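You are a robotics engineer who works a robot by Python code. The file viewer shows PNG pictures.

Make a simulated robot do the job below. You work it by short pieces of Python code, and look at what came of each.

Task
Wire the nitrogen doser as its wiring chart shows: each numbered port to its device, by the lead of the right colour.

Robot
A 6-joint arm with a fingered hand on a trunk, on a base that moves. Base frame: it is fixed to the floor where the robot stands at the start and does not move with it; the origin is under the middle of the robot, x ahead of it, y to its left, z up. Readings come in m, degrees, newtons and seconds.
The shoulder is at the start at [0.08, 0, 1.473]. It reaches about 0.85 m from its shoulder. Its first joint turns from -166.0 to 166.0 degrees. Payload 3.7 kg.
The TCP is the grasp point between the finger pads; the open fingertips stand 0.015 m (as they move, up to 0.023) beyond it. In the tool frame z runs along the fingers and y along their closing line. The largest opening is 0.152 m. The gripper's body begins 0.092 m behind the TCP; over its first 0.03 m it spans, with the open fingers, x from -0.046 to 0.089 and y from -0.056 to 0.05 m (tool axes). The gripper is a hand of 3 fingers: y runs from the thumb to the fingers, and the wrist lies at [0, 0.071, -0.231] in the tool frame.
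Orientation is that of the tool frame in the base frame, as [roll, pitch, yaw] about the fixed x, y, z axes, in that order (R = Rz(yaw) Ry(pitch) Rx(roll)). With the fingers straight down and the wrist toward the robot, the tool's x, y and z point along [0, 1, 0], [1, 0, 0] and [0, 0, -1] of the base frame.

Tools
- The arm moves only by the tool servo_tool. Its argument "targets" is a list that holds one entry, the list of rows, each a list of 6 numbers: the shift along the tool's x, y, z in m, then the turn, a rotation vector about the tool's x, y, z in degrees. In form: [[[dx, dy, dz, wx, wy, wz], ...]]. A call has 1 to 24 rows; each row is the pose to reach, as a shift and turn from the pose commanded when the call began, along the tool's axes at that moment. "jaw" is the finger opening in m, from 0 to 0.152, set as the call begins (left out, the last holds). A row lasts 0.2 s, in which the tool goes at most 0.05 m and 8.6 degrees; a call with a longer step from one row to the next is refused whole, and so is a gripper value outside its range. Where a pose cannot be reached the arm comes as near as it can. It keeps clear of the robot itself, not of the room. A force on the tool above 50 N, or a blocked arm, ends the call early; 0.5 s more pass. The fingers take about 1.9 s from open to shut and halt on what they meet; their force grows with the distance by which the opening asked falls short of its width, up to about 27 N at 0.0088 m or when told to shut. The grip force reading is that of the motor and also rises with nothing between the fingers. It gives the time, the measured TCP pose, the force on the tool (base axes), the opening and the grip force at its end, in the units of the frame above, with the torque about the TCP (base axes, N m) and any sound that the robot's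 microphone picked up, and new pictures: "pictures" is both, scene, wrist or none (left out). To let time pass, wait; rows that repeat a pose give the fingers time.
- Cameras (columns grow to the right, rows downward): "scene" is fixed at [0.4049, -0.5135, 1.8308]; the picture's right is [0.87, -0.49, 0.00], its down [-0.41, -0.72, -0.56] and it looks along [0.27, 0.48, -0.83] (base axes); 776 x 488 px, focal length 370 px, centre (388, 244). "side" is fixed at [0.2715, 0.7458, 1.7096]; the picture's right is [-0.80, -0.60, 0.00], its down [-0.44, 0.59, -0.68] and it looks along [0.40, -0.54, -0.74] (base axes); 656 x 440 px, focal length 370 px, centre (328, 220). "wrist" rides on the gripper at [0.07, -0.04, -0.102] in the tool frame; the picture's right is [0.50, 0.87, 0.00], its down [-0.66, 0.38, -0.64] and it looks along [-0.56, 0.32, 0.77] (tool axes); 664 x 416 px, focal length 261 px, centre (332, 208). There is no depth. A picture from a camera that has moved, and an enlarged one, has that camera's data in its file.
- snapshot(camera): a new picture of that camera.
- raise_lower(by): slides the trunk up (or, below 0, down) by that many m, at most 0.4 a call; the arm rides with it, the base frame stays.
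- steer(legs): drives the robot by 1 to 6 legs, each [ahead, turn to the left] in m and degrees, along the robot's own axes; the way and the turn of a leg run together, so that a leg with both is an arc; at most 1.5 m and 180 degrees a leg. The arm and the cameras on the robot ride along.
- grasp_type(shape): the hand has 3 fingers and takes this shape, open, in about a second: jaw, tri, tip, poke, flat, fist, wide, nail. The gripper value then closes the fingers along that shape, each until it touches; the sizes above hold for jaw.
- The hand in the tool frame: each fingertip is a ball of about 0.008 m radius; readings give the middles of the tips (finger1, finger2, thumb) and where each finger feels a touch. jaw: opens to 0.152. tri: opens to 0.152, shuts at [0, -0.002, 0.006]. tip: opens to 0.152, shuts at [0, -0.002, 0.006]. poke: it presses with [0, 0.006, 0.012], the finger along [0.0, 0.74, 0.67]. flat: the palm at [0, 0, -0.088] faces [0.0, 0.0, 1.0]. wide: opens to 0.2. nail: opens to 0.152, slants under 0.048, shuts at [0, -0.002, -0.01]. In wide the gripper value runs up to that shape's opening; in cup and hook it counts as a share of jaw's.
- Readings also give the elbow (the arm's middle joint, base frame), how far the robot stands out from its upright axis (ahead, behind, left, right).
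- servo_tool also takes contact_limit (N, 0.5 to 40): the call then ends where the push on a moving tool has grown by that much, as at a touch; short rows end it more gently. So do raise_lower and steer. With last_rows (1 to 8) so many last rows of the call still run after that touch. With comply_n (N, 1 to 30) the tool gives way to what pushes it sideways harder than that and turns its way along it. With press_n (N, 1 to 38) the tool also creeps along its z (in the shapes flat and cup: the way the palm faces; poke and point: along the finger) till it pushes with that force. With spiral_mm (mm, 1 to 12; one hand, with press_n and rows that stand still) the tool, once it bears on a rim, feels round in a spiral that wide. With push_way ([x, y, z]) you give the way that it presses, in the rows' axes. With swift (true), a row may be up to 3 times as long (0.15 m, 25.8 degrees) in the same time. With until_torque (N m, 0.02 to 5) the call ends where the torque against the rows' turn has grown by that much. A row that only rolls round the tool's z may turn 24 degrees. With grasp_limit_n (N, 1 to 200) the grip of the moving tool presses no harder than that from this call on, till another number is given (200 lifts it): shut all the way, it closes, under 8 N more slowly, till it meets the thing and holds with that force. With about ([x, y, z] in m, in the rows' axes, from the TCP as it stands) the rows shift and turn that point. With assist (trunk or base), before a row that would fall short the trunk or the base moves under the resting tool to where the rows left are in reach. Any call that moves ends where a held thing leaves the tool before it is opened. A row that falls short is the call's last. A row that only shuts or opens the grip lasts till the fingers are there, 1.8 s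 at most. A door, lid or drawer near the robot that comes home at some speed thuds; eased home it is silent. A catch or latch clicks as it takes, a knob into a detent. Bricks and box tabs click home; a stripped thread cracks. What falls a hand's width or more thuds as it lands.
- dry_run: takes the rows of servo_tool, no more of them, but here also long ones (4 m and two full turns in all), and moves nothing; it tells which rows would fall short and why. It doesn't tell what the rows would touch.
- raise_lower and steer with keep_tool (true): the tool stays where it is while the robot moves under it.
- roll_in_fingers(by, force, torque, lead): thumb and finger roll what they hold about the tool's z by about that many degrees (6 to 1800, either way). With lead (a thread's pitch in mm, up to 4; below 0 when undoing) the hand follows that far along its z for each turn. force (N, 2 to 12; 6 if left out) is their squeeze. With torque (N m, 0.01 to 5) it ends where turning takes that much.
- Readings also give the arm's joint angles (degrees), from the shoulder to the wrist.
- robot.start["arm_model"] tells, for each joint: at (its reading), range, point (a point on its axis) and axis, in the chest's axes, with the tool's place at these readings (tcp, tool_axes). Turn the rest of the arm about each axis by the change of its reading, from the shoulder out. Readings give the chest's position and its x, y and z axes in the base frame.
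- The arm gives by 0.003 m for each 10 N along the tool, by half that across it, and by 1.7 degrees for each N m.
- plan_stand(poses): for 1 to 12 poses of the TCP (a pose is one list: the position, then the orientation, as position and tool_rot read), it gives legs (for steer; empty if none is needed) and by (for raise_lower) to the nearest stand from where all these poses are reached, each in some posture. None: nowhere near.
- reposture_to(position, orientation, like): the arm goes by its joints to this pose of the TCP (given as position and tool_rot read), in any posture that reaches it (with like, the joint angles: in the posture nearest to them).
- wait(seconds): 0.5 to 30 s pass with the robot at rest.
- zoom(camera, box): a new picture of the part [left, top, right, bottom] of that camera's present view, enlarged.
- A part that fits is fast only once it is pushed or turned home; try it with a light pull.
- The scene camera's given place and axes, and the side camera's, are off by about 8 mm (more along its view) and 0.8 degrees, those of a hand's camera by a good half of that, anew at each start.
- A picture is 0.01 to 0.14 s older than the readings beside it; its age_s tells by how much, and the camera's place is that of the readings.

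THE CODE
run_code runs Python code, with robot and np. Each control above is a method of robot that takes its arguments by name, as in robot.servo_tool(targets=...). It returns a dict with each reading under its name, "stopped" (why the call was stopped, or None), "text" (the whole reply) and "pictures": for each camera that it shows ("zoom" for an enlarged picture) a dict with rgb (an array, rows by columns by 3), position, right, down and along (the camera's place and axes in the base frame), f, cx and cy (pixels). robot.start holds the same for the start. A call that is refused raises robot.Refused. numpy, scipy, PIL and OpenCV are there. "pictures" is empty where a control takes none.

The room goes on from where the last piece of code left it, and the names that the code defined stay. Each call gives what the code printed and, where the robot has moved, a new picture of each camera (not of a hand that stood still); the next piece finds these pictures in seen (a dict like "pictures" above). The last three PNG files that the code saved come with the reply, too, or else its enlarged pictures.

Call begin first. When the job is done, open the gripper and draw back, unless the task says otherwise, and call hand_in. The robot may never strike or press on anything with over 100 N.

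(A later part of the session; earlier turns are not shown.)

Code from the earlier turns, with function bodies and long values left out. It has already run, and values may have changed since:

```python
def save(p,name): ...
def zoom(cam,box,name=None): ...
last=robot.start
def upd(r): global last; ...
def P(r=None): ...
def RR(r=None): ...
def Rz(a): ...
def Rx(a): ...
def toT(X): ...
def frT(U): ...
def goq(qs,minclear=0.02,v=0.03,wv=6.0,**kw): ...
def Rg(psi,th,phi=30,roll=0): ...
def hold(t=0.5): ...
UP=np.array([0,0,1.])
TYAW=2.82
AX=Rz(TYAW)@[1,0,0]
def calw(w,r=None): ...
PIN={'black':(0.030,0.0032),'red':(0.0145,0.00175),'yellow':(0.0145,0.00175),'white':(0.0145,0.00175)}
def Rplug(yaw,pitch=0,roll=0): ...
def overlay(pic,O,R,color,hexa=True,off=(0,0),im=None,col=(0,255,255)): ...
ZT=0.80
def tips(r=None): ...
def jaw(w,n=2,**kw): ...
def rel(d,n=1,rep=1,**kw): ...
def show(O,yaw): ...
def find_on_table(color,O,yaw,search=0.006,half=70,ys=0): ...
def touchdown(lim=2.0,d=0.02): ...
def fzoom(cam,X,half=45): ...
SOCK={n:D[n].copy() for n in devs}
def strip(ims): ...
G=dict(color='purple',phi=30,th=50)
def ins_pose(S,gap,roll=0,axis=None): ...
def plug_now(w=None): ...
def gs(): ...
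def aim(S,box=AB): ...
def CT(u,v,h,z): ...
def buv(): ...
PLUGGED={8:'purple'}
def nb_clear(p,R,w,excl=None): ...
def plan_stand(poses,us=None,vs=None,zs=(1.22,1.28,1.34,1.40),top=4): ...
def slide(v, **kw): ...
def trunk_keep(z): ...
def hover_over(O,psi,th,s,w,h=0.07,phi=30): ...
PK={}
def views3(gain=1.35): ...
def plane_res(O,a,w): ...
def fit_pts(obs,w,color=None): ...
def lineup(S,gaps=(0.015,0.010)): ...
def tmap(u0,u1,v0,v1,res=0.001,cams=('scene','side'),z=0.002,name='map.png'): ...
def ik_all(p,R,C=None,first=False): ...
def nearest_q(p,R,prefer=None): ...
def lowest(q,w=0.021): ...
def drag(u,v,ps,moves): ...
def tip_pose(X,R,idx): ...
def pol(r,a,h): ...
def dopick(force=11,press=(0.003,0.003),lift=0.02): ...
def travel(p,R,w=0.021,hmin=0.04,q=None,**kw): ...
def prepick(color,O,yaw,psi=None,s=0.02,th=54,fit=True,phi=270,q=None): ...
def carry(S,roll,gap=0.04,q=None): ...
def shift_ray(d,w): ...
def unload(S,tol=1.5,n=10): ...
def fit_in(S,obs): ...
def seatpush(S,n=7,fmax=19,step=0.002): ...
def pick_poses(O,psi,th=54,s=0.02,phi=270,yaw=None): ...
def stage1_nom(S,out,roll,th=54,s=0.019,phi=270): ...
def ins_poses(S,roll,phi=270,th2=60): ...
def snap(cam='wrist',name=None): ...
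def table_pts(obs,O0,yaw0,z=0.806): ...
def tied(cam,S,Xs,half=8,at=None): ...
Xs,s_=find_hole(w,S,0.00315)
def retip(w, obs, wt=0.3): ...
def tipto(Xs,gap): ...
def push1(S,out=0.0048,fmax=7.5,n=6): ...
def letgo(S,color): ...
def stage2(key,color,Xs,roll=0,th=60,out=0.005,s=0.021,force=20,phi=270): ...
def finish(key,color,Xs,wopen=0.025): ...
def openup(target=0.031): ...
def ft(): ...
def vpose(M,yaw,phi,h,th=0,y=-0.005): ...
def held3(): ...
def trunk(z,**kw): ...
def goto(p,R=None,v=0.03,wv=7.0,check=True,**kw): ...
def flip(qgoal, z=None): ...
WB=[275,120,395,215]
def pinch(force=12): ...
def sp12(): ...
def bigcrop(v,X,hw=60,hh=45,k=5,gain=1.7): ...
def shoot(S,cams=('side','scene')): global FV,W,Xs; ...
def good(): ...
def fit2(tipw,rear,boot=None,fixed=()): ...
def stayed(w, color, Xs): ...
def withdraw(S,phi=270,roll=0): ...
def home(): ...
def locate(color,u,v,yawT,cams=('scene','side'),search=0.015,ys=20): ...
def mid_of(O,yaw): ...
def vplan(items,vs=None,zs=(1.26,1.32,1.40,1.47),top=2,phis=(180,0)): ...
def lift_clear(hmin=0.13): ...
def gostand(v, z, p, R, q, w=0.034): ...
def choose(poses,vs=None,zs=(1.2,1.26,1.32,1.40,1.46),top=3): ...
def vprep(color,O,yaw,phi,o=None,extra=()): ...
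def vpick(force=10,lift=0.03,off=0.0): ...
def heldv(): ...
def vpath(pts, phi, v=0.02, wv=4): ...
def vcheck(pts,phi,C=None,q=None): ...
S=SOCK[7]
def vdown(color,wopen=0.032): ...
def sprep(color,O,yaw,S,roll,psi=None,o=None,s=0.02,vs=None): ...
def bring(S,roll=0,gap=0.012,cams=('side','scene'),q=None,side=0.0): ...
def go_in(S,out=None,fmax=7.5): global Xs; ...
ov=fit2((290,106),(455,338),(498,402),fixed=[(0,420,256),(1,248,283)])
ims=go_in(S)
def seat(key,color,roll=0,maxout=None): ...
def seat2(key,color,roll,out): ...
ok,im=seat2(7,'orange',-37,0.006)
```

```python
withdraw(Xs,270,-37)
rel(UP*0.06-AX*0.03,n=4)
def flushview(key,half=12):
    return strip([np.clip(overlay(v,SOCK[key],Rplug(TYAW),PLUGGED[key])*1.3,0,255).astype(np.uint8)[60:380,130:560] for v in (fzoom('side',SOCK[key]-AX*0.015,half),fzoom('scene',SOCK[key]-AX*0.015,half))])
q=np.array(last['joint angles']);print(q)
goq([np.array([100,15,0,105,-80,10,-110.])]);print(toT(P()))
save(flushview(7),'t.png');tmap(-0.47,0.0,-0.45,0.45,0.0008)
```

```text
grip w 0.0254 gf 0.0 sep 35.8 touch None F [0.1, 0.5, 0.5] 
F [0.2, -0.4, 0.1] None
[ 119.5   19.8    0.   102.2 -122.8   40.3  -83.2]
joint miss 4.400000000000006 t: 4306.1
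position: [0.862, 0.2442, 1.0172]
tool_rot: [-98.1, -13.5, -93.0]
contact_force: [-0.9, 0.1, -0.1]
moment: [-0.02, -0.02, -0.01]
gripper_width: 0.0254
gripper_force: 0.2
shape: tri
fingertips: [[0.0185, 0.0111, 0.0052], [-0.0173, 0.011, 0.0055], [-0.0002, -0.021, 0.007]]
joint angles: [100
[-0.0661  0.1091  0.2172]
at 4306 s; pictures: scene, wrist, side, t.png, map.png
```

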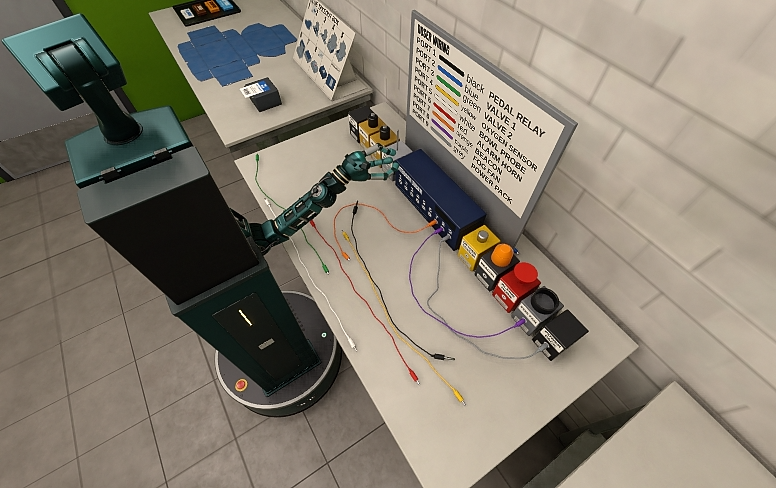

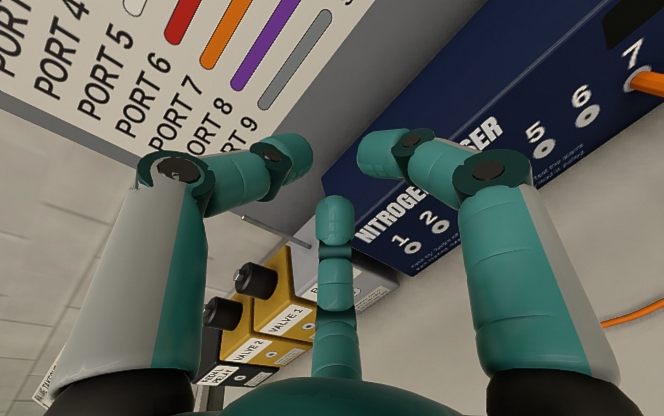

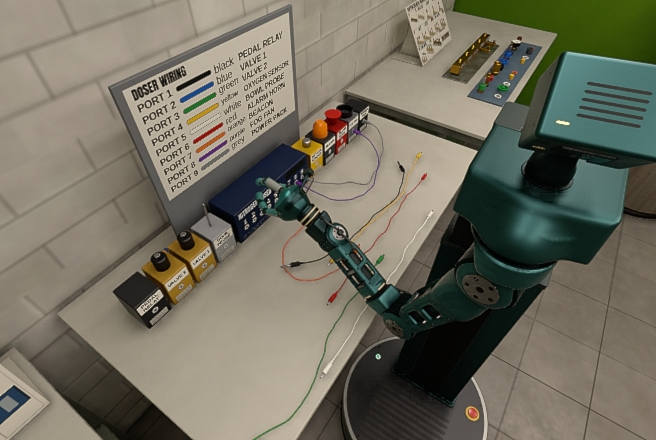

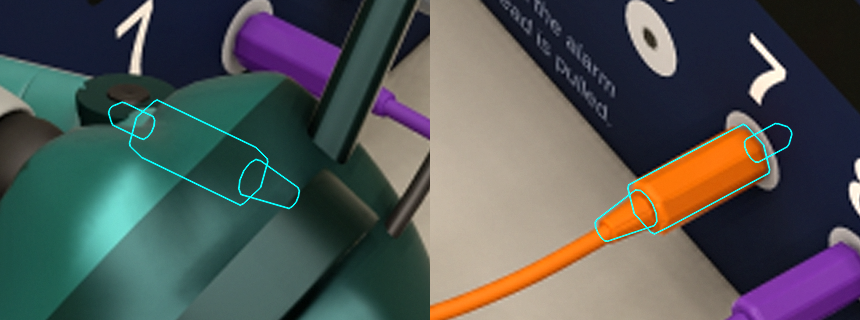

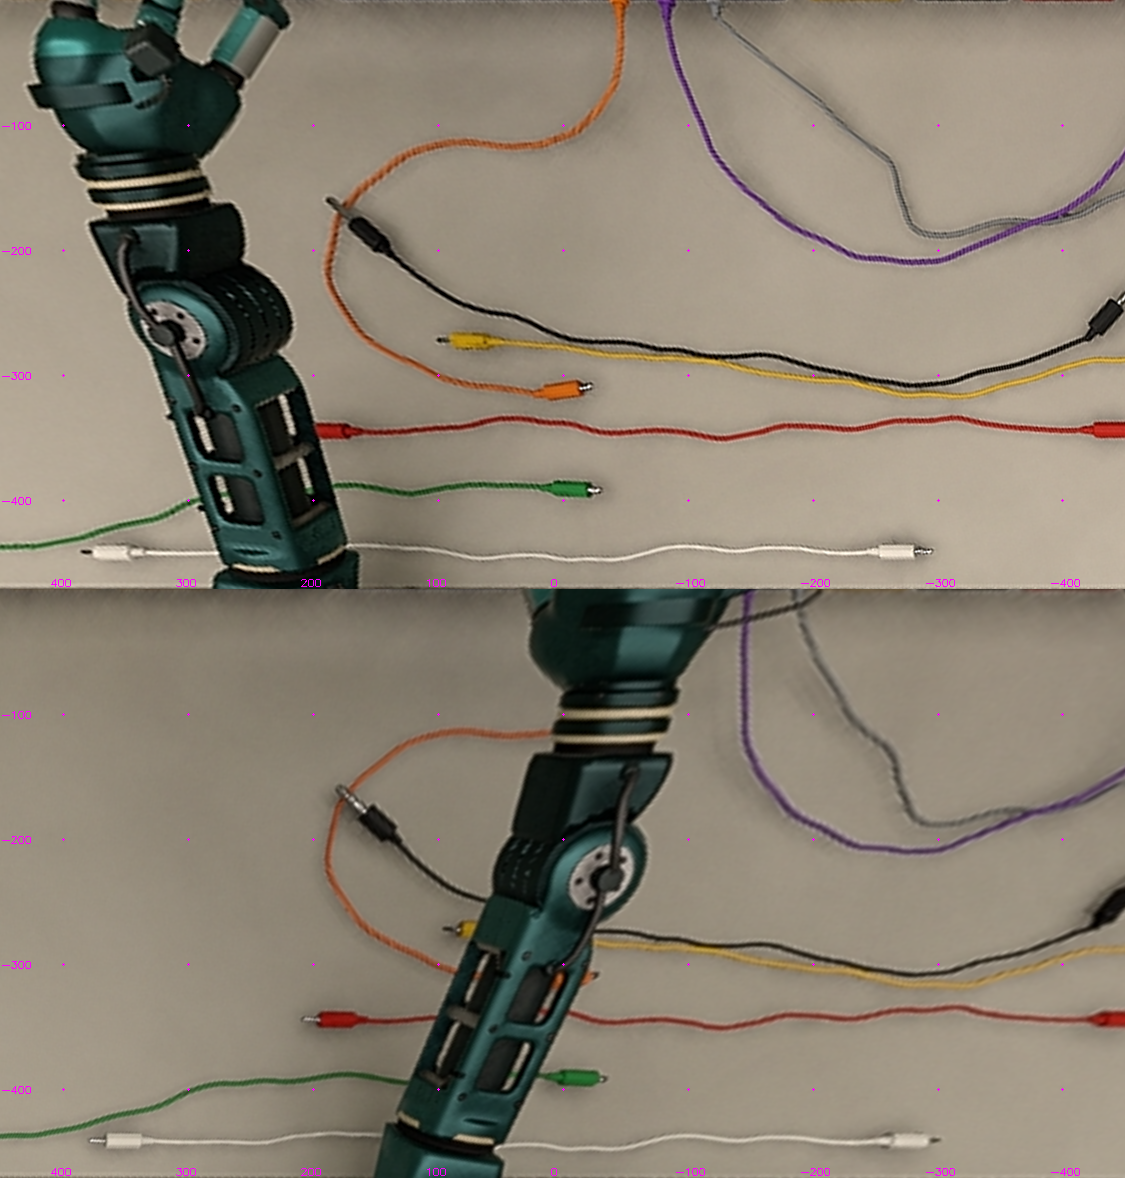

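```python
Oo,yo,im2=locate('orange',-0.309,-0.013,-83,cams=('scene',))
Mo=mid_of(Oo,yo)
poses=[vpose(Mo,yo,180,h) for h in (0.07,0.01)]+[vpose(frT([-0.25,0.02,0]),-50,180,0.28,15)]
o=choose(poses,top=4)
o2=choose([vpose(frT([u,-0.32,0]),TYAW,180,h,t) for u,h,t in ((-0.22,0.1,10),(-0.085,0.012,15))],top=3)
```

```text
scene [0.6241 0.1057 0.806 ] -78.8 0.49
orange [-0.3105 -0.0175  0.006 ] -78.8
(np.float64(11.8), np.float64(-0.664), np.float64(-0.2), 1.32, 13, 0.133, 0.0368) [ 108.   26.   95.  -35.  -97. -115.] [104.  50.  28. -42. -61. -83.]
(np.float64(10.4), np.float64(-0.664), np.float64(-0.1), 1.2, 11, 0.1, 0.0368) [ 120.   42.   94.  -31. -104. -132.] [ 114.   56.   43.  -33.  -71. -105.]
(np.float64(8.6), np.float64(-0.664), np.float64(-0.2), 1.26, 9, 0.1146, 0.0368) [ 108.   31.  101.  -37. -106. -122.] [104.  46.  50. -37. -75. -95.]
at 4306 s; pictures: 7655_zoom.png
```

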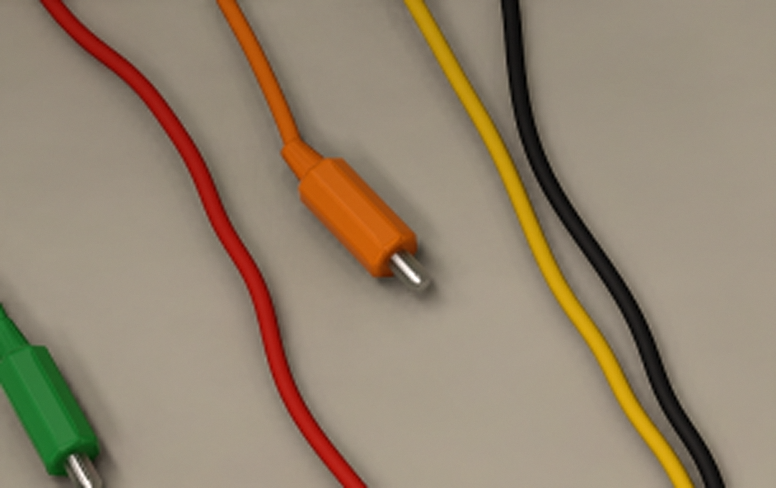

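```python
for phi in (180,0):
    print(phi);o=choose([vpose(Mo,yo,phi,h) for h in (0.07,0.01)],top=4)
    for x in o[:2]:
        C=CT(x[1],x[2],buv()[2],1.47);vcheck([(-0.31,0,0.15,-80,0),(-0.25,0.0,0.25,-50,15),(-0.22,-0.05,0.28,-20,25)],phi,C,x[7][0])
```

```text
180
0
(np.float64(30.0), np.float64(-0.664), np.float64(0.1), 1.4, 34, 0.1915, 0.1) [126.   7.  99.  27. -77. 138.] [126.   7.  87.  29. -65. 131.]
(np.float64(30.0), np.float64(-0.664), np.float64(0.1), 1.46, 38, 0.1915, 0.1) [126.   7.  87.  29. -65. 131.] [126.   9.  71.  33. -53. 123.]
(np.float64(28.5), np.float64(-0.664), np.float64(-0.4), 1.4, 33, 0.1915, 0.1) [  43.   20.   81.  -26.  -70. -139.] [  43.   21.   67.  -29.  -58. -132.]
(np.float64(28.5), np.float64(-0.664), np.float64(-0.4), 1.46, 30, 0.1915, 0.1) [  43.   21.   67.  -29.  -58. -132.] [  43.   25.   45.  -36.  -44. -120.]
(-0.31, 0, 0.15) [125, 8, 0, 101, 27, -79, 137] err 0.0000 margin 35 (0.24, 'table')
(-0.25, 0.0, 0.25) [121, 17, 0, 109, 32, -96, 117] err 0.0000 margin 19 (0.2538, 'doser')
(-0.22, -0.05, 0.28) [130, 26, 0, 97, 49, -108, 84] err 0.0000 margin 7 (0.2716, 'doser')
(-0.31, 0, 0.15) [125, 8, 0, 101, 27, -79, 137] err 0.0000 margin 35 (0.24, 'table')
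(-0.25, 0.0, 0.25) [121, 17, 0, 109, 32, -96, 117] err 0.0000 margin 19 (0.2538, 'doser')
(-0.22, -0.05, 0.28) [130, 26, 0, 97, 49, -108, 84] err 0.0000 margin 7 (0.2716, 'doser')
at 4306 s; pictures: none, as the robot has not moved
```

```python
o2=choose([vpose(frT([u,-0.32,0]),TYAW,0,h,t) for u,h,t in ((-0.22,0.1,15),(-0.085,0.012,18))],top=4)
o=[x for x in choose([vpose(Mo,yo,0,h) for h in (0.07,0.01)],top=0) if abs(x[2]-0.1)<0.02 and x[3]==1.46][0]
im=vprep('orange',Oo,yo,0,o=o);save(im,'t.png')
jaw(0.028,3);print(vpick(),last['joint angles'])
```

```text
(np.float64(19.0), np.float64(-0.664), np.float64(-0.6), 1.32, 21, 0.1356, 0.0394) [ 73.  23. 100.  33. -94. 113.] [ 77.  45.  38.  40. -62.  84.]
(np.float64(16.4), np.float64(-0.664), np.float64(-0.7), 1.26, 19, 0.1248, 0.0394) [ 61.  33.  95.  27. -94. 125.] [ 67.  53.  34.  35. -59.  97.]
(np.float64(10.6), np.float64(-0.664), np.float64(-0.5), 1.32, 12, 0.1356, 0.0394) [  87.   20.  104.   40. -103.  105.] [ 88.  40.  47.  41. -73.  79.]
(np.float64(10.1), np.float64(-0.664), np.float64(-0.7), 1.2, 13, 0.088, 0.0394) [  61.   39.   99.   28. -102.  130.] [ 67.  52.  49.  31. -71. 105.]
via QT
wrist fit [1.2 0.8] -79.1 0.42
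w 0.0194 gf 10.3 F [0.0, -0.4, 4.0] touch [1, 1, 1] [[10.3, 5.8, 4.0], [-10.1, 5.7, 3.5], [0.1, -15.7, 4.9]] h [11.1 11.8 10.3]
w 0.0195 gf 10.0 F [0.3, 0.5, -0.2] touch [1, 1, 1] [[11.5, 5.9, 3.5], [-10.1, 5.7, 3.5], [0.3, -15.2, 3.7]] h [37.7 37.9 37.6]
True [126.0, 8.3, 0.0, 77.5, 31.2, -58.7, 127.0]
at 4337 s; pictures: scene, wrist, side, t.png
```

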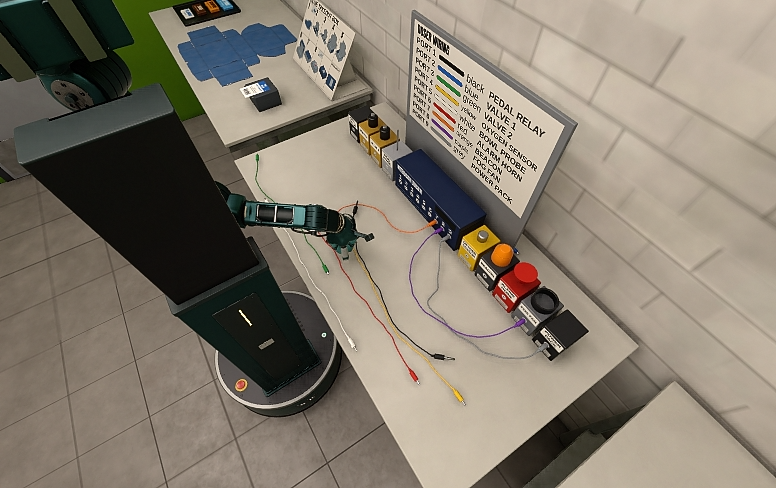

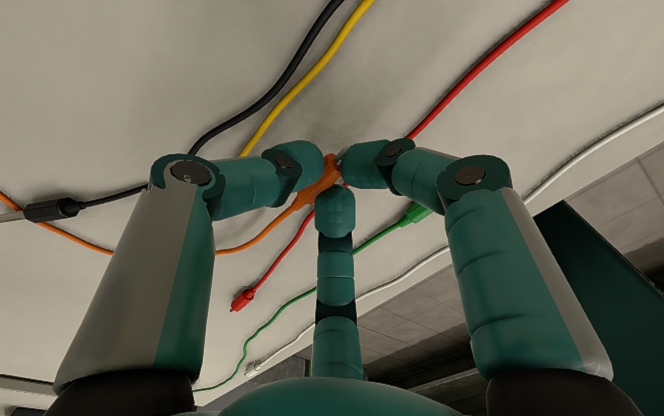

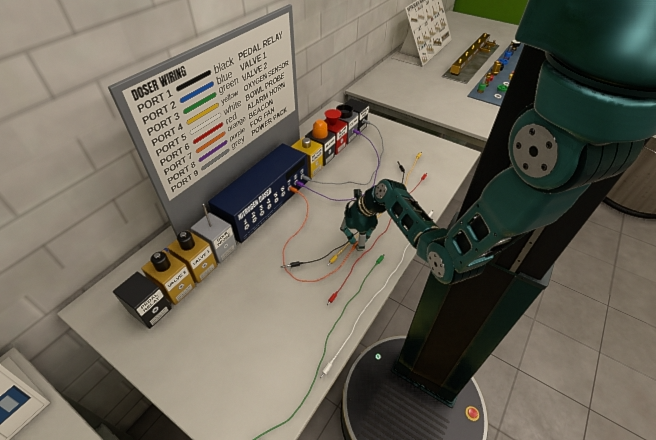

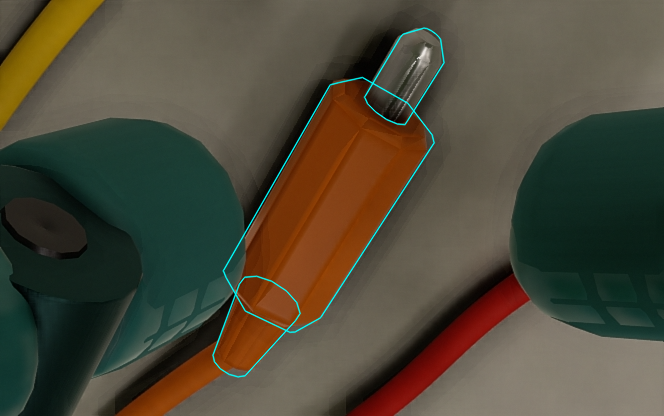

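```python
pts=[(-0.31,0.06,0.12,-65,5),(-0.32,0.20,0.22,-30,20),(-0.34,0.22,0.33,-15,40)]
vcheck(pts,0);print(vpath(pts,0,v=0.015))
```

```text
(-0.31, 0.06, 0.12) [117, 2, 0, 104, 28, -76, 128] err 0.0000 margin 39 (0.2066, 'table')
(-0.32, 0.2, 0.22) [92, -5, 0, 131, 26, -90, 120] err 0.0000 margin 16 (0.2918, 'table')
(-0.34, 0.22, 0.33) [89, -9, 0, 147, 28, -96, 108] err 0.0531 margin 0 (0.3148, 'table')
(-0.31, 0.06, 0.12) F [-0.2, -0.8, -0.5] gf 6.9 [116, 2, 0, 104, 27, -76, 128]
(-0.32, 0.2, 0.22) F [0.9, 0.4, -0.7] gf 7.2 [93, -5, 0, 131, 27, -90, 120]
DRY: would fall short: row 6, 7, 8 (row 6: joint 3 at its end (1 is at the shoulder); short by 0.011 m and 2.0 degrees; no clear posture reaches the last pose from here; it does with the base -0.2 m ahead and 0.0 to the left; it does with the tool turned by [22.0, -5.0, 19.0] degrees about the base axes; with assist the robot looks for a place from which the rows are in reach)
fingertips at the last pose, as now bent (base frame): [[0.588, 0.33, 1.139], [0.571, 0.333, 1.125], [0.584, 0.351, 1.132]]
Traceback (most recent call last):
  File "code178", line 2, in <module>
    vcheck(pts,0);print(vpath(pts,0,v=0.015))
                        ~~~~~^^^^^^^^^^^^^^^
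  File "code163", line 4, in vpath
    p,R=vpose(frT([u_,v_,0]),y_+TYAW,phi,h_,t_);r=goto(p,R,v=v,wv=wv,contact_limit=None) if False else goto(p,R,v=v,wv=wv)
                                                                                                       ~~~~^^^^^^^^^^^^^^^
  File "code151", line 13, in goto
    if not dry_ok(t): print('DRY:',t);raise RuntimeError('unreachable')
                                      ^^^^^^^^^^^^^^^^^^^^^^^^^^^^^^^^^
RuntimeError: unreachable
at 4342 s; pictures: scene, wrist, side
```

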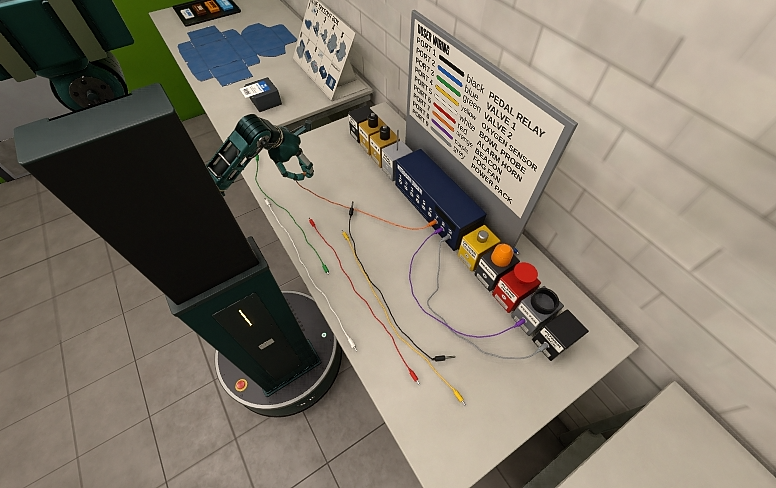

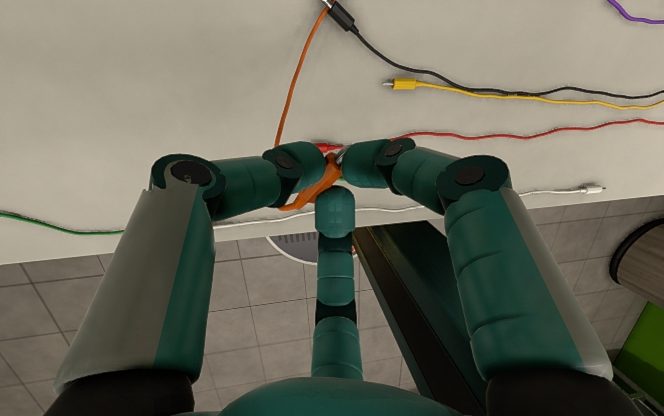

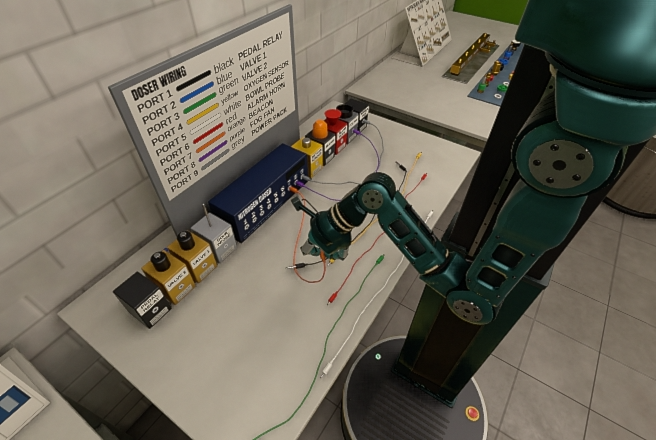

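```python
ft()
pts=[(-0.15,0.37,0.22,-25,20),(-0.15,0.34,0.34,-20,35)]
vcheck(pts,0);print(vpath(pts,0,v=0.015))
```

```text
w 0.0189 gf 7.2 F [0.9, 0.4, -0.7] touch [1, 1, 1] [[11.4, 5.7, 4.1], [-11.3, 5.3, 3.9], [0.5, -13.8, 3.3]] h [226.5 219.1 223.8]
(-0.15, 0.37, 0.22) [70, 27, 0, 87, 16, -72, 129] err 0.0000 margin 43 (0.1776, 'valve2top')
(-0.15, 0.34, 0.34) [71, 26, 0, 111, 12, -87, 122] err 0.0000 margin 28 (0.252, 'chart')
(-0.15, 0.37, 0.22) F [-1.7, -0.3, 0.0] gf 7.1 [70, 27, 0, 87, 16, -73, 129]
(-0.15, 0.34, 0.34) F [-0.7, 0.8, 0.2] gf 7.3 [70, 26, 0, 111, 12, -87, 122]
True
at 4349 s; pictures: scene, wrist, side
```

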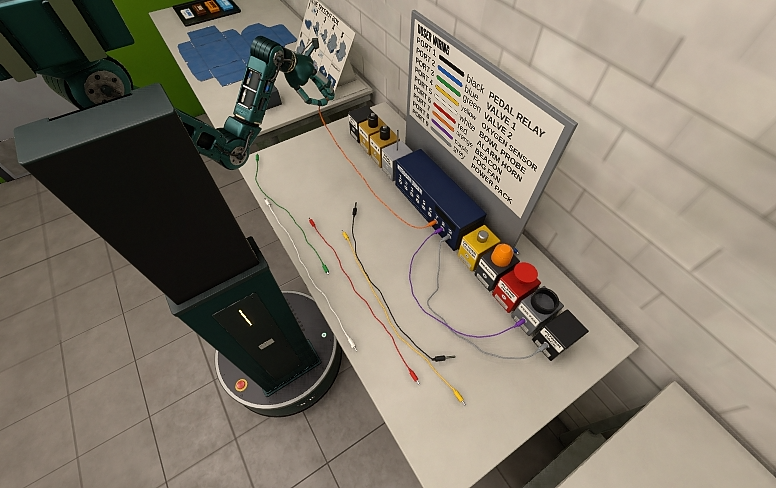

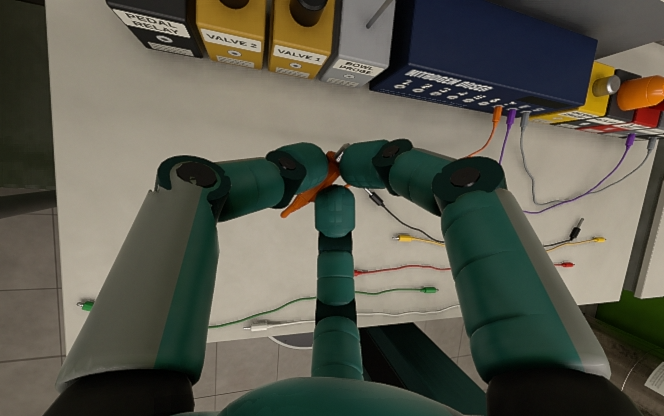

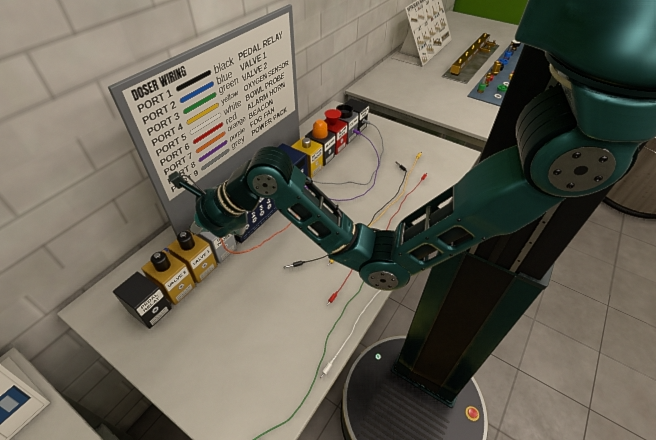

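```python
slide(-0.3);slide(-0.58);ft()
if heldv():
    pts=[(-0.27,-0.33,0.20,-10,20)];vcheck(pts,0);ok=vpath(pts,0)
    if ok:
        trunk(1.34);pts=[(-0.25,-0.33,0.06,0,15),(-0.16,-0.325,0.04,0,15),(-0.085,-0.32,0.03,0,18)];vcheck(pts,0);print(vpath(pts,0,v=0.015))
```

```text
base [-0.664  0.091 89.88 ] stopped in leg 2: the held thing left the tool; the commanded pose is now the measured one
base [-0.666 -0.584 89.98 ] 
w 0.0 gf 10.2 F [0.5, -0.5, -0.5] touch None [[5.8, 4.1, 6.7], [-6.4, 3.3, 7.5], [0.2, -6.8, 7.2]] h [343.4 335.8 339.8]
at 4355 s; pictures: scene, wrist, side
```

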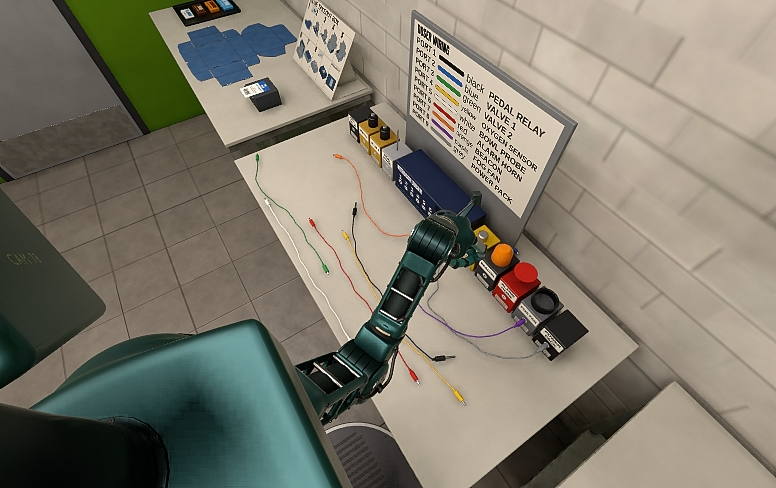

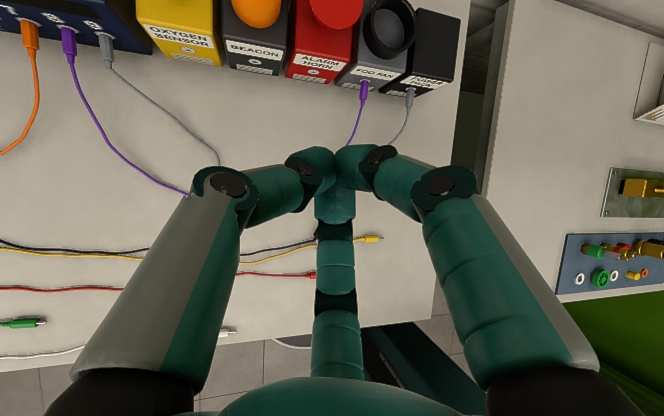

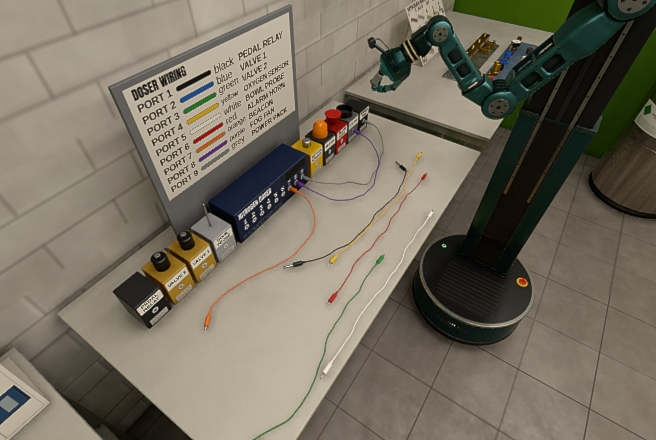

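```python
r=upd(robot.grasp_type(shape='nail'));ft()
for w_ in (0.04,0.023,0.013):
    jaw(w_,6,grasp_limit_n=200);ft()
jaw(0.023,4)
save(strip([fzoom('side',P(),40)['rgb'],snap('wrist')['rgb']]),'t.png')
Oo,yo,im2=locate('orange',-0.13,0.43,80,search=0.04,ys=40)
```

```text
w 0.1436 gf 0.1 F [0.2, 0.1, 0.0] touch None [[69.0, 39.5, 8.4], [-68.9, 40.5, 8.3], [0.1, -77.4, 9.7]] h [379.7 300.8 338.7]
w 0.0392 gf 0.0 F [0.3, 1.2, 0.0] touch None [[24.1, 14.1, -10.2], [-24.1, 14.0, -9.6], [0.0, -27.9, -10.3]] h [369.1 341.  355.2]
w 0.0228 gf 0.0 F [0.5, -0.3, -1.3] touch None [[17.0, 10.4, -9.8], [-17.0, 9.4, -10.4], [0.6, -19.0, -10.5]] h [364.6 345.6 355.7]
w 0.0128 gf 0.1 F [0.9, -0.6, 0.1] touch None [[12.9, 7.6, -10.0], [-11.6, 7.1, -9.9], [-0.2, -14.9, -10.0]] h [362.4 348.3 354.8]
scene [0.7959 0.5732 0.806 ] 126.7 0.59
side [0.796  0.5721 0.806 ] 126.1 0.46
orange [-0.116   0.4409  0.006 ] 126.7
at 4366 s; pictures: scene, wrist, side, t.png
```

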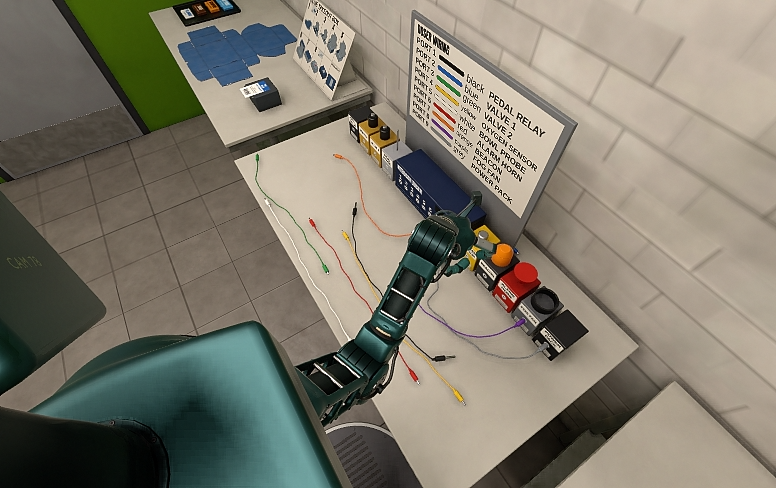

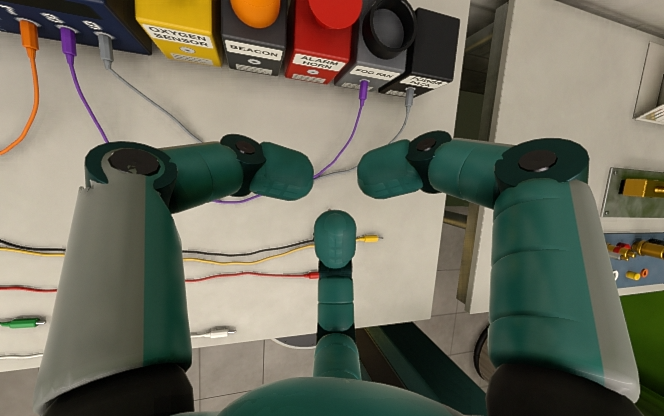

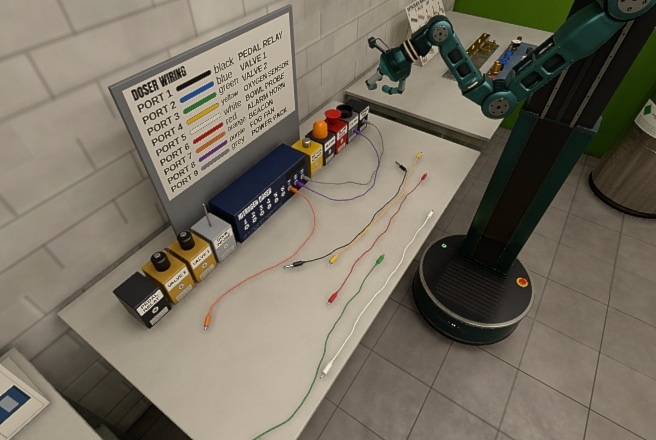

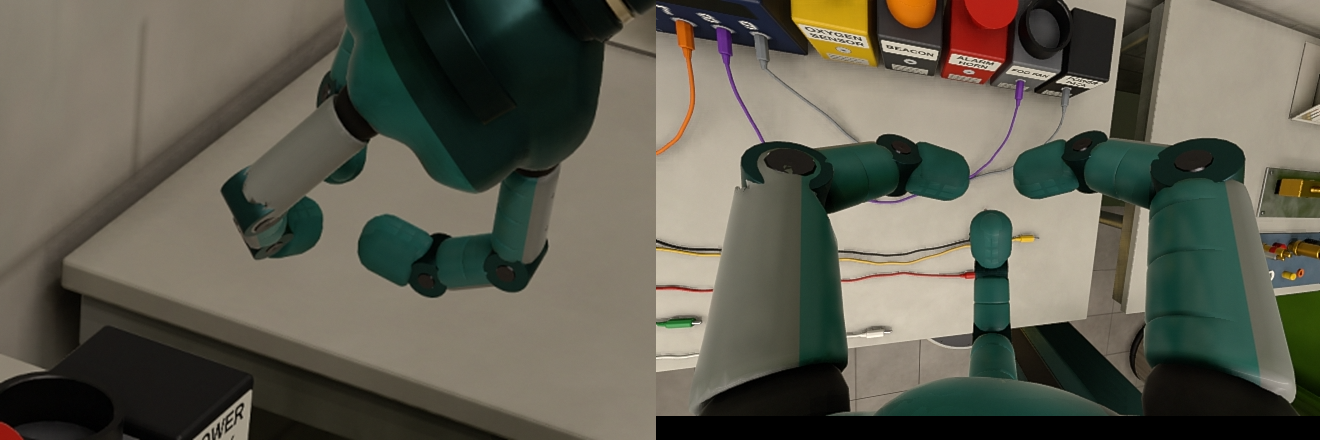

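```python
Mo=mid_of(Oo,yo)
for dy in (0,-12):
  for phi in (180,0):
    print(dy,phi);o=choose([vpose(Mo,yo+dy,phi,h) for h in (0.06,-0.006)],vs=np.arange(-0.1,0.66,0.1),top=3)
```

```text
0 180
(np.float64(27.0), np.float64(-0.666), np.float64(0.4), 1.26, 32, 0.1446, 0.0182) [101.  41.  73.  27. -83. 140.] [101.  38.  63.  28. -72. 134.]
(np.float64(27.0), np.float64(-0.666), np.float64(0.4), 1.32, 33, 0.1524, 0.0182) [101.  39.  64.  28. -73. 134.] [101.  39.  48.  31. -60. 126.]
(np.float64(26.7), np.float64(-0.666), np.float64(0.5), 1.26, 32, 0.1524, 0.0182) [111.  46.  62.  32. -83. 128.] [111.  45.  49.  34. -72. 121.]
0 0
-12 180
(np.float64(26.7), np.float64(-0.666), np.float64(0.5), 1.26, 32, 0.1593, 0.0283) [110.  44.  67.  26. -80. 140.] [110.  42.  56.  28. -68. 134.]
(np.float64(25.2), np.float64(-0.666), np.float64(0.6), 1.2, 29, 0.159, 0.0283) [120.  56.  54.  30. -84. 132.] [120.  54.  44.  32. -73. 126.]
(np.float64(23.3), np.float64(-0.666), np.float64(0.5), 1.2, 27, 0.1068, 0.0283) [110.  47.  73.  25. -88. 145.] [110.  44.  66.  26. -79. 140.]
-12 0
at 4366 s; pictures: none, as the robot has not moved
```

```python
for dy in (0,-15):
    o=choose([vpose(Mo,yo+dy,180,h) for h in (0.06,-0.006)],vs=np.arange(-0.1,0.36,0.05),zs=(1.2,1.26,1.32,1.38),top=0)
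    for x in [x for x in o if x[7][0][6]<0][:4]: print(dy,x[:6],x[7][0].round(),x[7][1].round())
```

```text
-15 (np.float64(2.1), np.float64(-0.666), np.float64(0.05), 1.26, 4, 0.1606) [  60.   53.    0.   47.   -8.  -61. -168.] [  60.   56.    0.   26.  -10.  -43. -164.]
-15 (np.float64(0.6), np.float64(-0.666), np.float64(0.05), 1.2, 2, 0.1537) [  60.   56.    0.   55.   -7.  -72. -170.] [  60.   53.    0.   46.   -8.  -60. -168.]
at 4366 s; pictures: none, as the robot has not moved
```

```python
def npose(M,yaw,phi,h,th=0,y=-0.005):
    R=Rg(yaw,th,phi,0);X=np.array(M);X[2]=ZT+h;return X-R@np.array([0,y,-0.010]),R
jaw(0.034,4)
poses=[npose(Mo,yo-5,180,h) for h in (0.075,0.01)]
o=choose(poses,vs=[0.4],zs=(1.32,),top=1)[0]
gostand(o[2],o[3],*poses[0],o[7][0])
goto(*npose(Mo,yo-5,180,0.035),v=0.015);hold()
O2,y2,sc_,im=find_on_table('orange',Oo,yo,search=0.004);print((O2-Oo)@Rz(yo)*1000,y2,sc_);save(im,'t.png')
Mo=mid_of(O2,y2);goto(*npose(Mo,y2,180,0.02),v=0.01);touchdown(2,0.016);hold();ft();show(Mo,y2)
```

```text
(np.float64(27.0), np.float64(-0.666), 0.4, 1.32, 32, 0.1556, 0.022) [100.  38.  65.  25. -72. 140.] [100.  38.  50.  28. -59. 133.]
base [-0.662  0.399 89.68 ] 
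[-1.5387  0.0089  0.    ] 125.78024421401511 0.5015589891172076
w 0.0334 gf 0.1 F [-0.8, -0.5, 1.1] touch [1, 0, 0] [[21.5, 13.1, -9.6], [-21.9, 12.9, -9.5], [0.7, -24.7, -9.6]] h [8.1 8.2 8.2]
w 0.0334 gf 0.1 F [-0.8, -0.5, 1.1] touch [[0.0219, 0.0132, -0.0021], None, None]
[[-20.8, 17.9, 2.1], [22.6, 17.8, 2.2], [0.1, -19.8, 2.2]]
at 4382 s; pictures: scene, wrist, side, t.png
```

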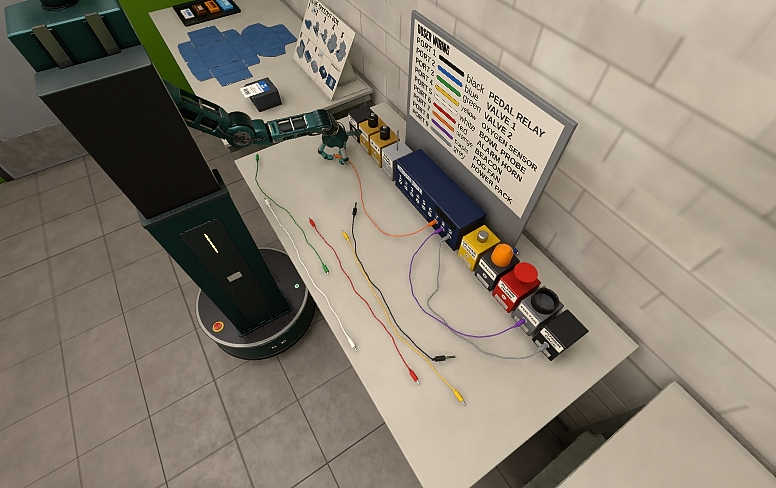

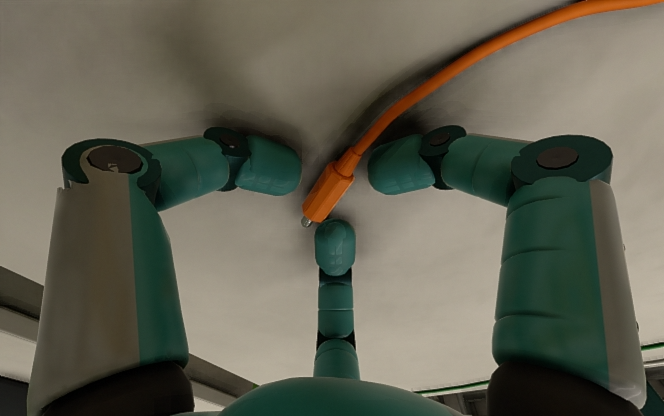

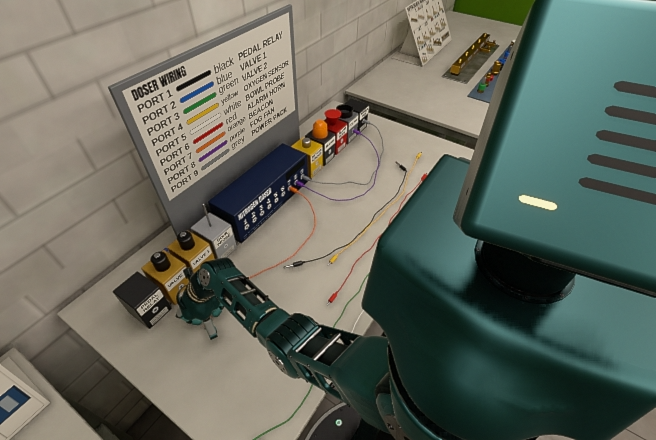

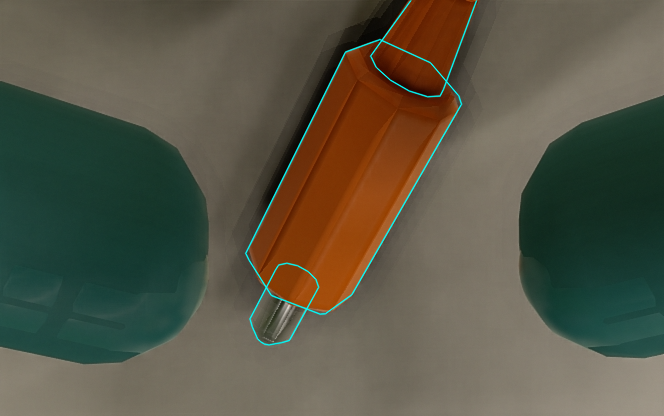

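```python
r=upd(robot.servo_tool(targets=[[[0]*6]*3],press_n=3));ft()
r=upd(robot.servo_tool(targets=[[[0]*6]*6],jaw=0.0,grasp_limit_n=8,press_n=3));ft();show(Mo,y2)
rel([0,0,0.03],n=5);hold();ft();hold(2);ft()
save(strip([calw(zoom('wrist',[270,140,410,235]))['rgb'],fzoom('scene',P(),22)['rgb']]),'t.png')
```

```text
w 0.0349 gf 0.1 F [-1.1, 0.1, 3.1] touch [1, 1, 1] [[21.5, 13.1, -9.6], [-21.9, 12.9, -9.5], [0.4, -26.6, -9.8]] h [7.7 7.8 8. ]
w 0.0156 gf 7.9 F [0.1, 0.3, 2.3] touch [1, 1, 1] [[10.9, 6.3, -12.2], [-11.3, 6.3, -11.6], [0.3, -16.6, -10.9]] h [9.4 8.9 8.3]
w 0.0156 gf 7.9 F [0.1, 0.3, 2.3] touch [[0.011, 0.0005, -0.0109], [-0.0097, 0.0006, -0.0114], [-0.0001, -0.0122, -0.0095]]
[[-9.8, 11.4, 3.4], [12.4, 11.4, 2.9], [0.9, -11.5, 2.3]]
w 0.0143 gf 7.8 F [0.0, -0.1, -0.3] touch [1, 1, 1] [[11.0, 6.3, -11.1], [-12.0, 5.9, -11.3], [0.7, -16.8, -10.2]] h [37.2 37.5 36.5]
w 0.0143 gf 7.8 F [-0.1, 0.5, -0.3] touch [1, 1, 1] [[11.0, 6.3, -11.1], [-12.0, 5.9, -11.3], [0.7, -16.8, -10.2]] h [37.2 37.5 36.5]
at 4389 s; pictures: scene, wrist, side, t.png
```

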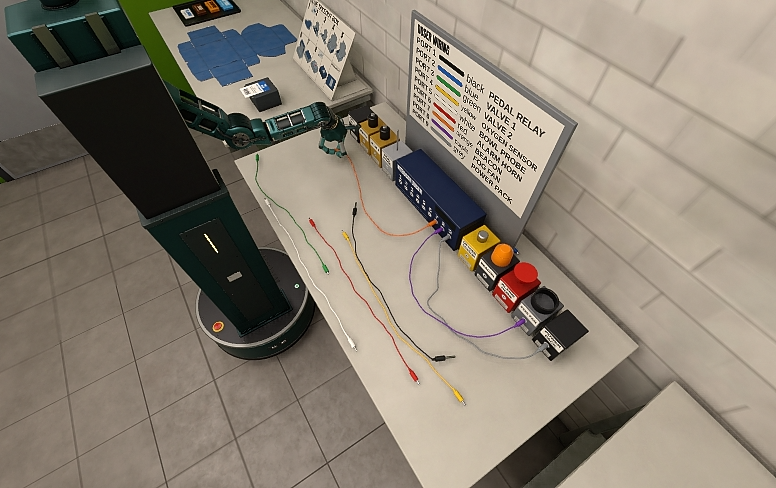

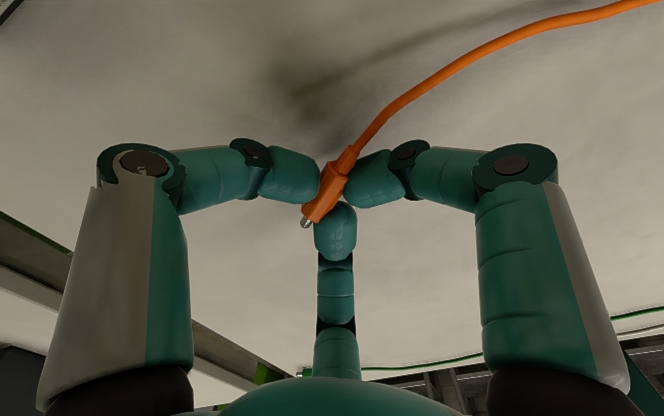

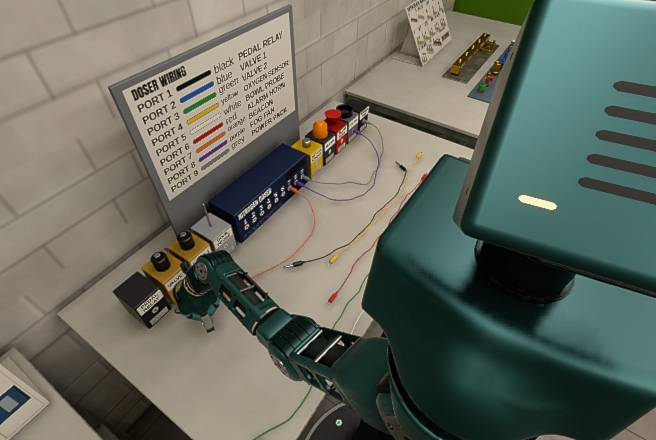

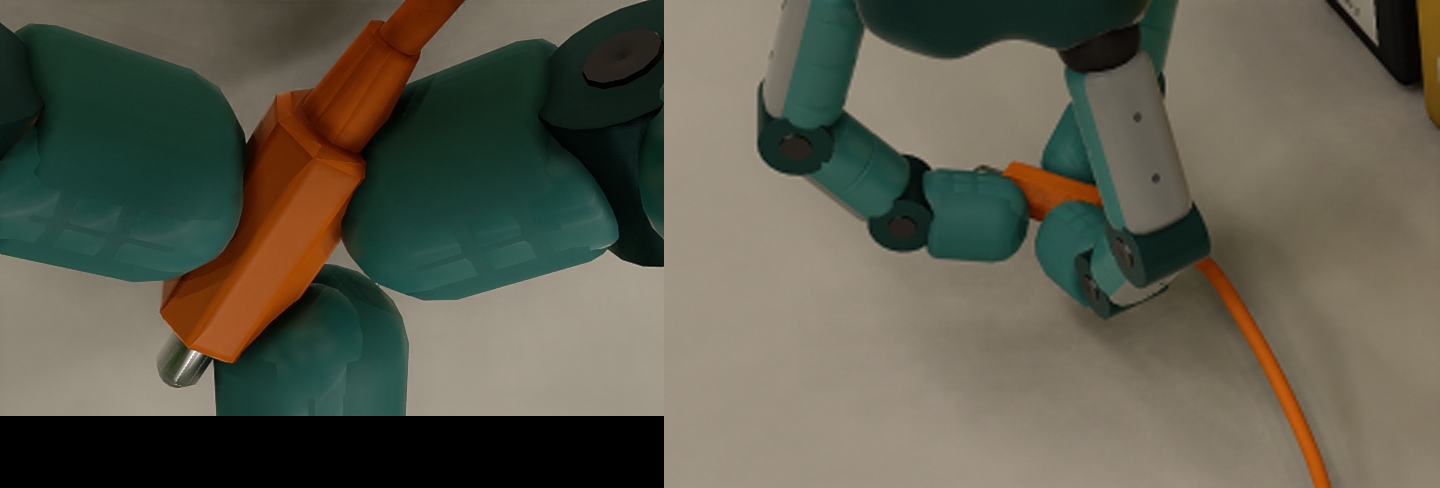

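```python
vpose_tri=vpose
def vpose(M,yaw,phi,h,th=0,y=-0.005): return npose(M,yaw,phi,h,th,y)
def heldv():
    f_=np.array(last['fingertips']);return last['gripper_force']>4 and (f_[:2,1].mean()-f_[2,1])>0.019
def vdown(color,wopen=0.032,find=True):
    yaw=np.degrees(np.arctan2(*((RR()[:,0]*(-1 if PK['phi']==180 else 1))[[1,0]])))
    h=tips()[:,2].min()-ZT
    if h>0.021: rel([0,0,-(h-0.019)],n=int(np.ceil((h-0.019)/0.008)))
    r=touchdown(1.5,0.013);print('down',((tips()[:,2]-ZT)*1000).round(1),r['stopped'] is not None)
    M=P()+RR()@np.array([0,-0.005,-0.008]);M[2]=0.806
    rel([0,0,0.002],n=2,rep=3,jaw=wopen,grasp_limit_n=200);hold();gs()
    rel([0,0,0.025],n=4);hold()
    O,y,sc_,im=find_on_table(color,M+0.014*(Rz(yaw)@[1,0,0]),yaw,search=0.012,ys=35);print(color,toT(O).round(4),round(y,1),round(sc_,2))
    rel([0,0,0.07],n=4);return O,y,im
def shape(s,w):
    if last.get('shape')!=s: upd(robot.grasp_type(shape=s));jaw(w,8,grasp_limit_n=200)
    elif abs(last['gripper_width']-w)>0.003 or last['gripper_force']>2: jaw(w,4,grasp_limit_n=200)
def vpick(force=8,lift=0.03,off=0.0):
    M=mid_of(PK['O'],PK['yaw'])+off*(Rz(PK['yaw'])@[1,0,0]);phi=PK['phi']
    goto(*vpose(M,PK['yaw'],phi,0.016),v=0.01);touchdown(2,0.012)
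    upd(robot.servo_tool(targets=[[[0]*6]*3],press_n=3))
    upd(robot.servo_tool(targets=[[[0]*6]*6],jaw=0.0,grasp_limit_n=force,press_n=3));ft()
    rel([0,0,lift],n=5);hold();ft();return heldv()
def vprep(color,O,yaw,phi,o=None,extra=(),w=0.032,pick=lambda o:True,**kw):
    M=mid_of(O,yaw);poses=[vpose(M,yaw,phi,h) for h in (0.08,0.01)]+list(extra)
    if o is None: o=[x for x in choose(poses,top=0,**kw) if pick(x)][0];print(o[:6],o[7][0].round())
    G.update(color=color)
    if last.get('shape')!='nail' and P()[2]<ZT+0.2: rel(UP*0.04,n=2)
    gostand(o[2],o[3],*poses[0],o[7][0]);shape('nail',w)
    goto(*vpose(M,yaw,phi,0.035),v=0.015);hold()
    O2,y2,sc_,im=find_on_table(color,O,yaw,search=0.004);dd=(O2-O)@Rz(yaw)*1000;print('wrist fit',dd[:2].round(1),round(y2,1),round(sc_,2))
    if not(sc_>0.2 and np.abs(dd).max()<6 and abs(y2-yaw)<8): O2,y2=np.array(O),yaw;print('fit not used')
    PK.update(O=O2,yaw=y2,phi=phi);return im
PK['phi']=180
pts=[(-0.16,0.38,0.04,100,0),(-0.22,0.36,0.03,95,0)];vcheck(pts,180)
if vpath(pts,180,v=0.012): Oo,yo,im=vdown('orange');save(im,'t.png')
```

```text
(-0.16, 0.38, 0.04) [104, 25, 0, 80, 17, -68, 155] err 0.0000 margin 17 (0.096, 'devL')
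(-0.22, 0.36, 0.03) [108, 15, 0, 93, 16, -71, 156] err 0.0000 margin 16 (0.104, 'table')
(-0.16, 0.38, 0.04) F [-0.1, -0.1, 0.5] gf 7.5 [104, 25, 0, 80, 17, -68, 155]
(-0.22, 0.36, 0.03) F [0.5, 0.5, 0.9] gf 8.9 [108, 16, 0, 93, 15, -72, 157]
down [10.4 10.2  9.6] True
grip w 0.0321 gf 0.0 sep 42.9 touch None F [0.4, -1.0, -0.6] 
orange [-0.2215  0.3723  0.006 ] 118.9 0.27
at 4401 s; pictures: scene, wrist, side, t.png
```

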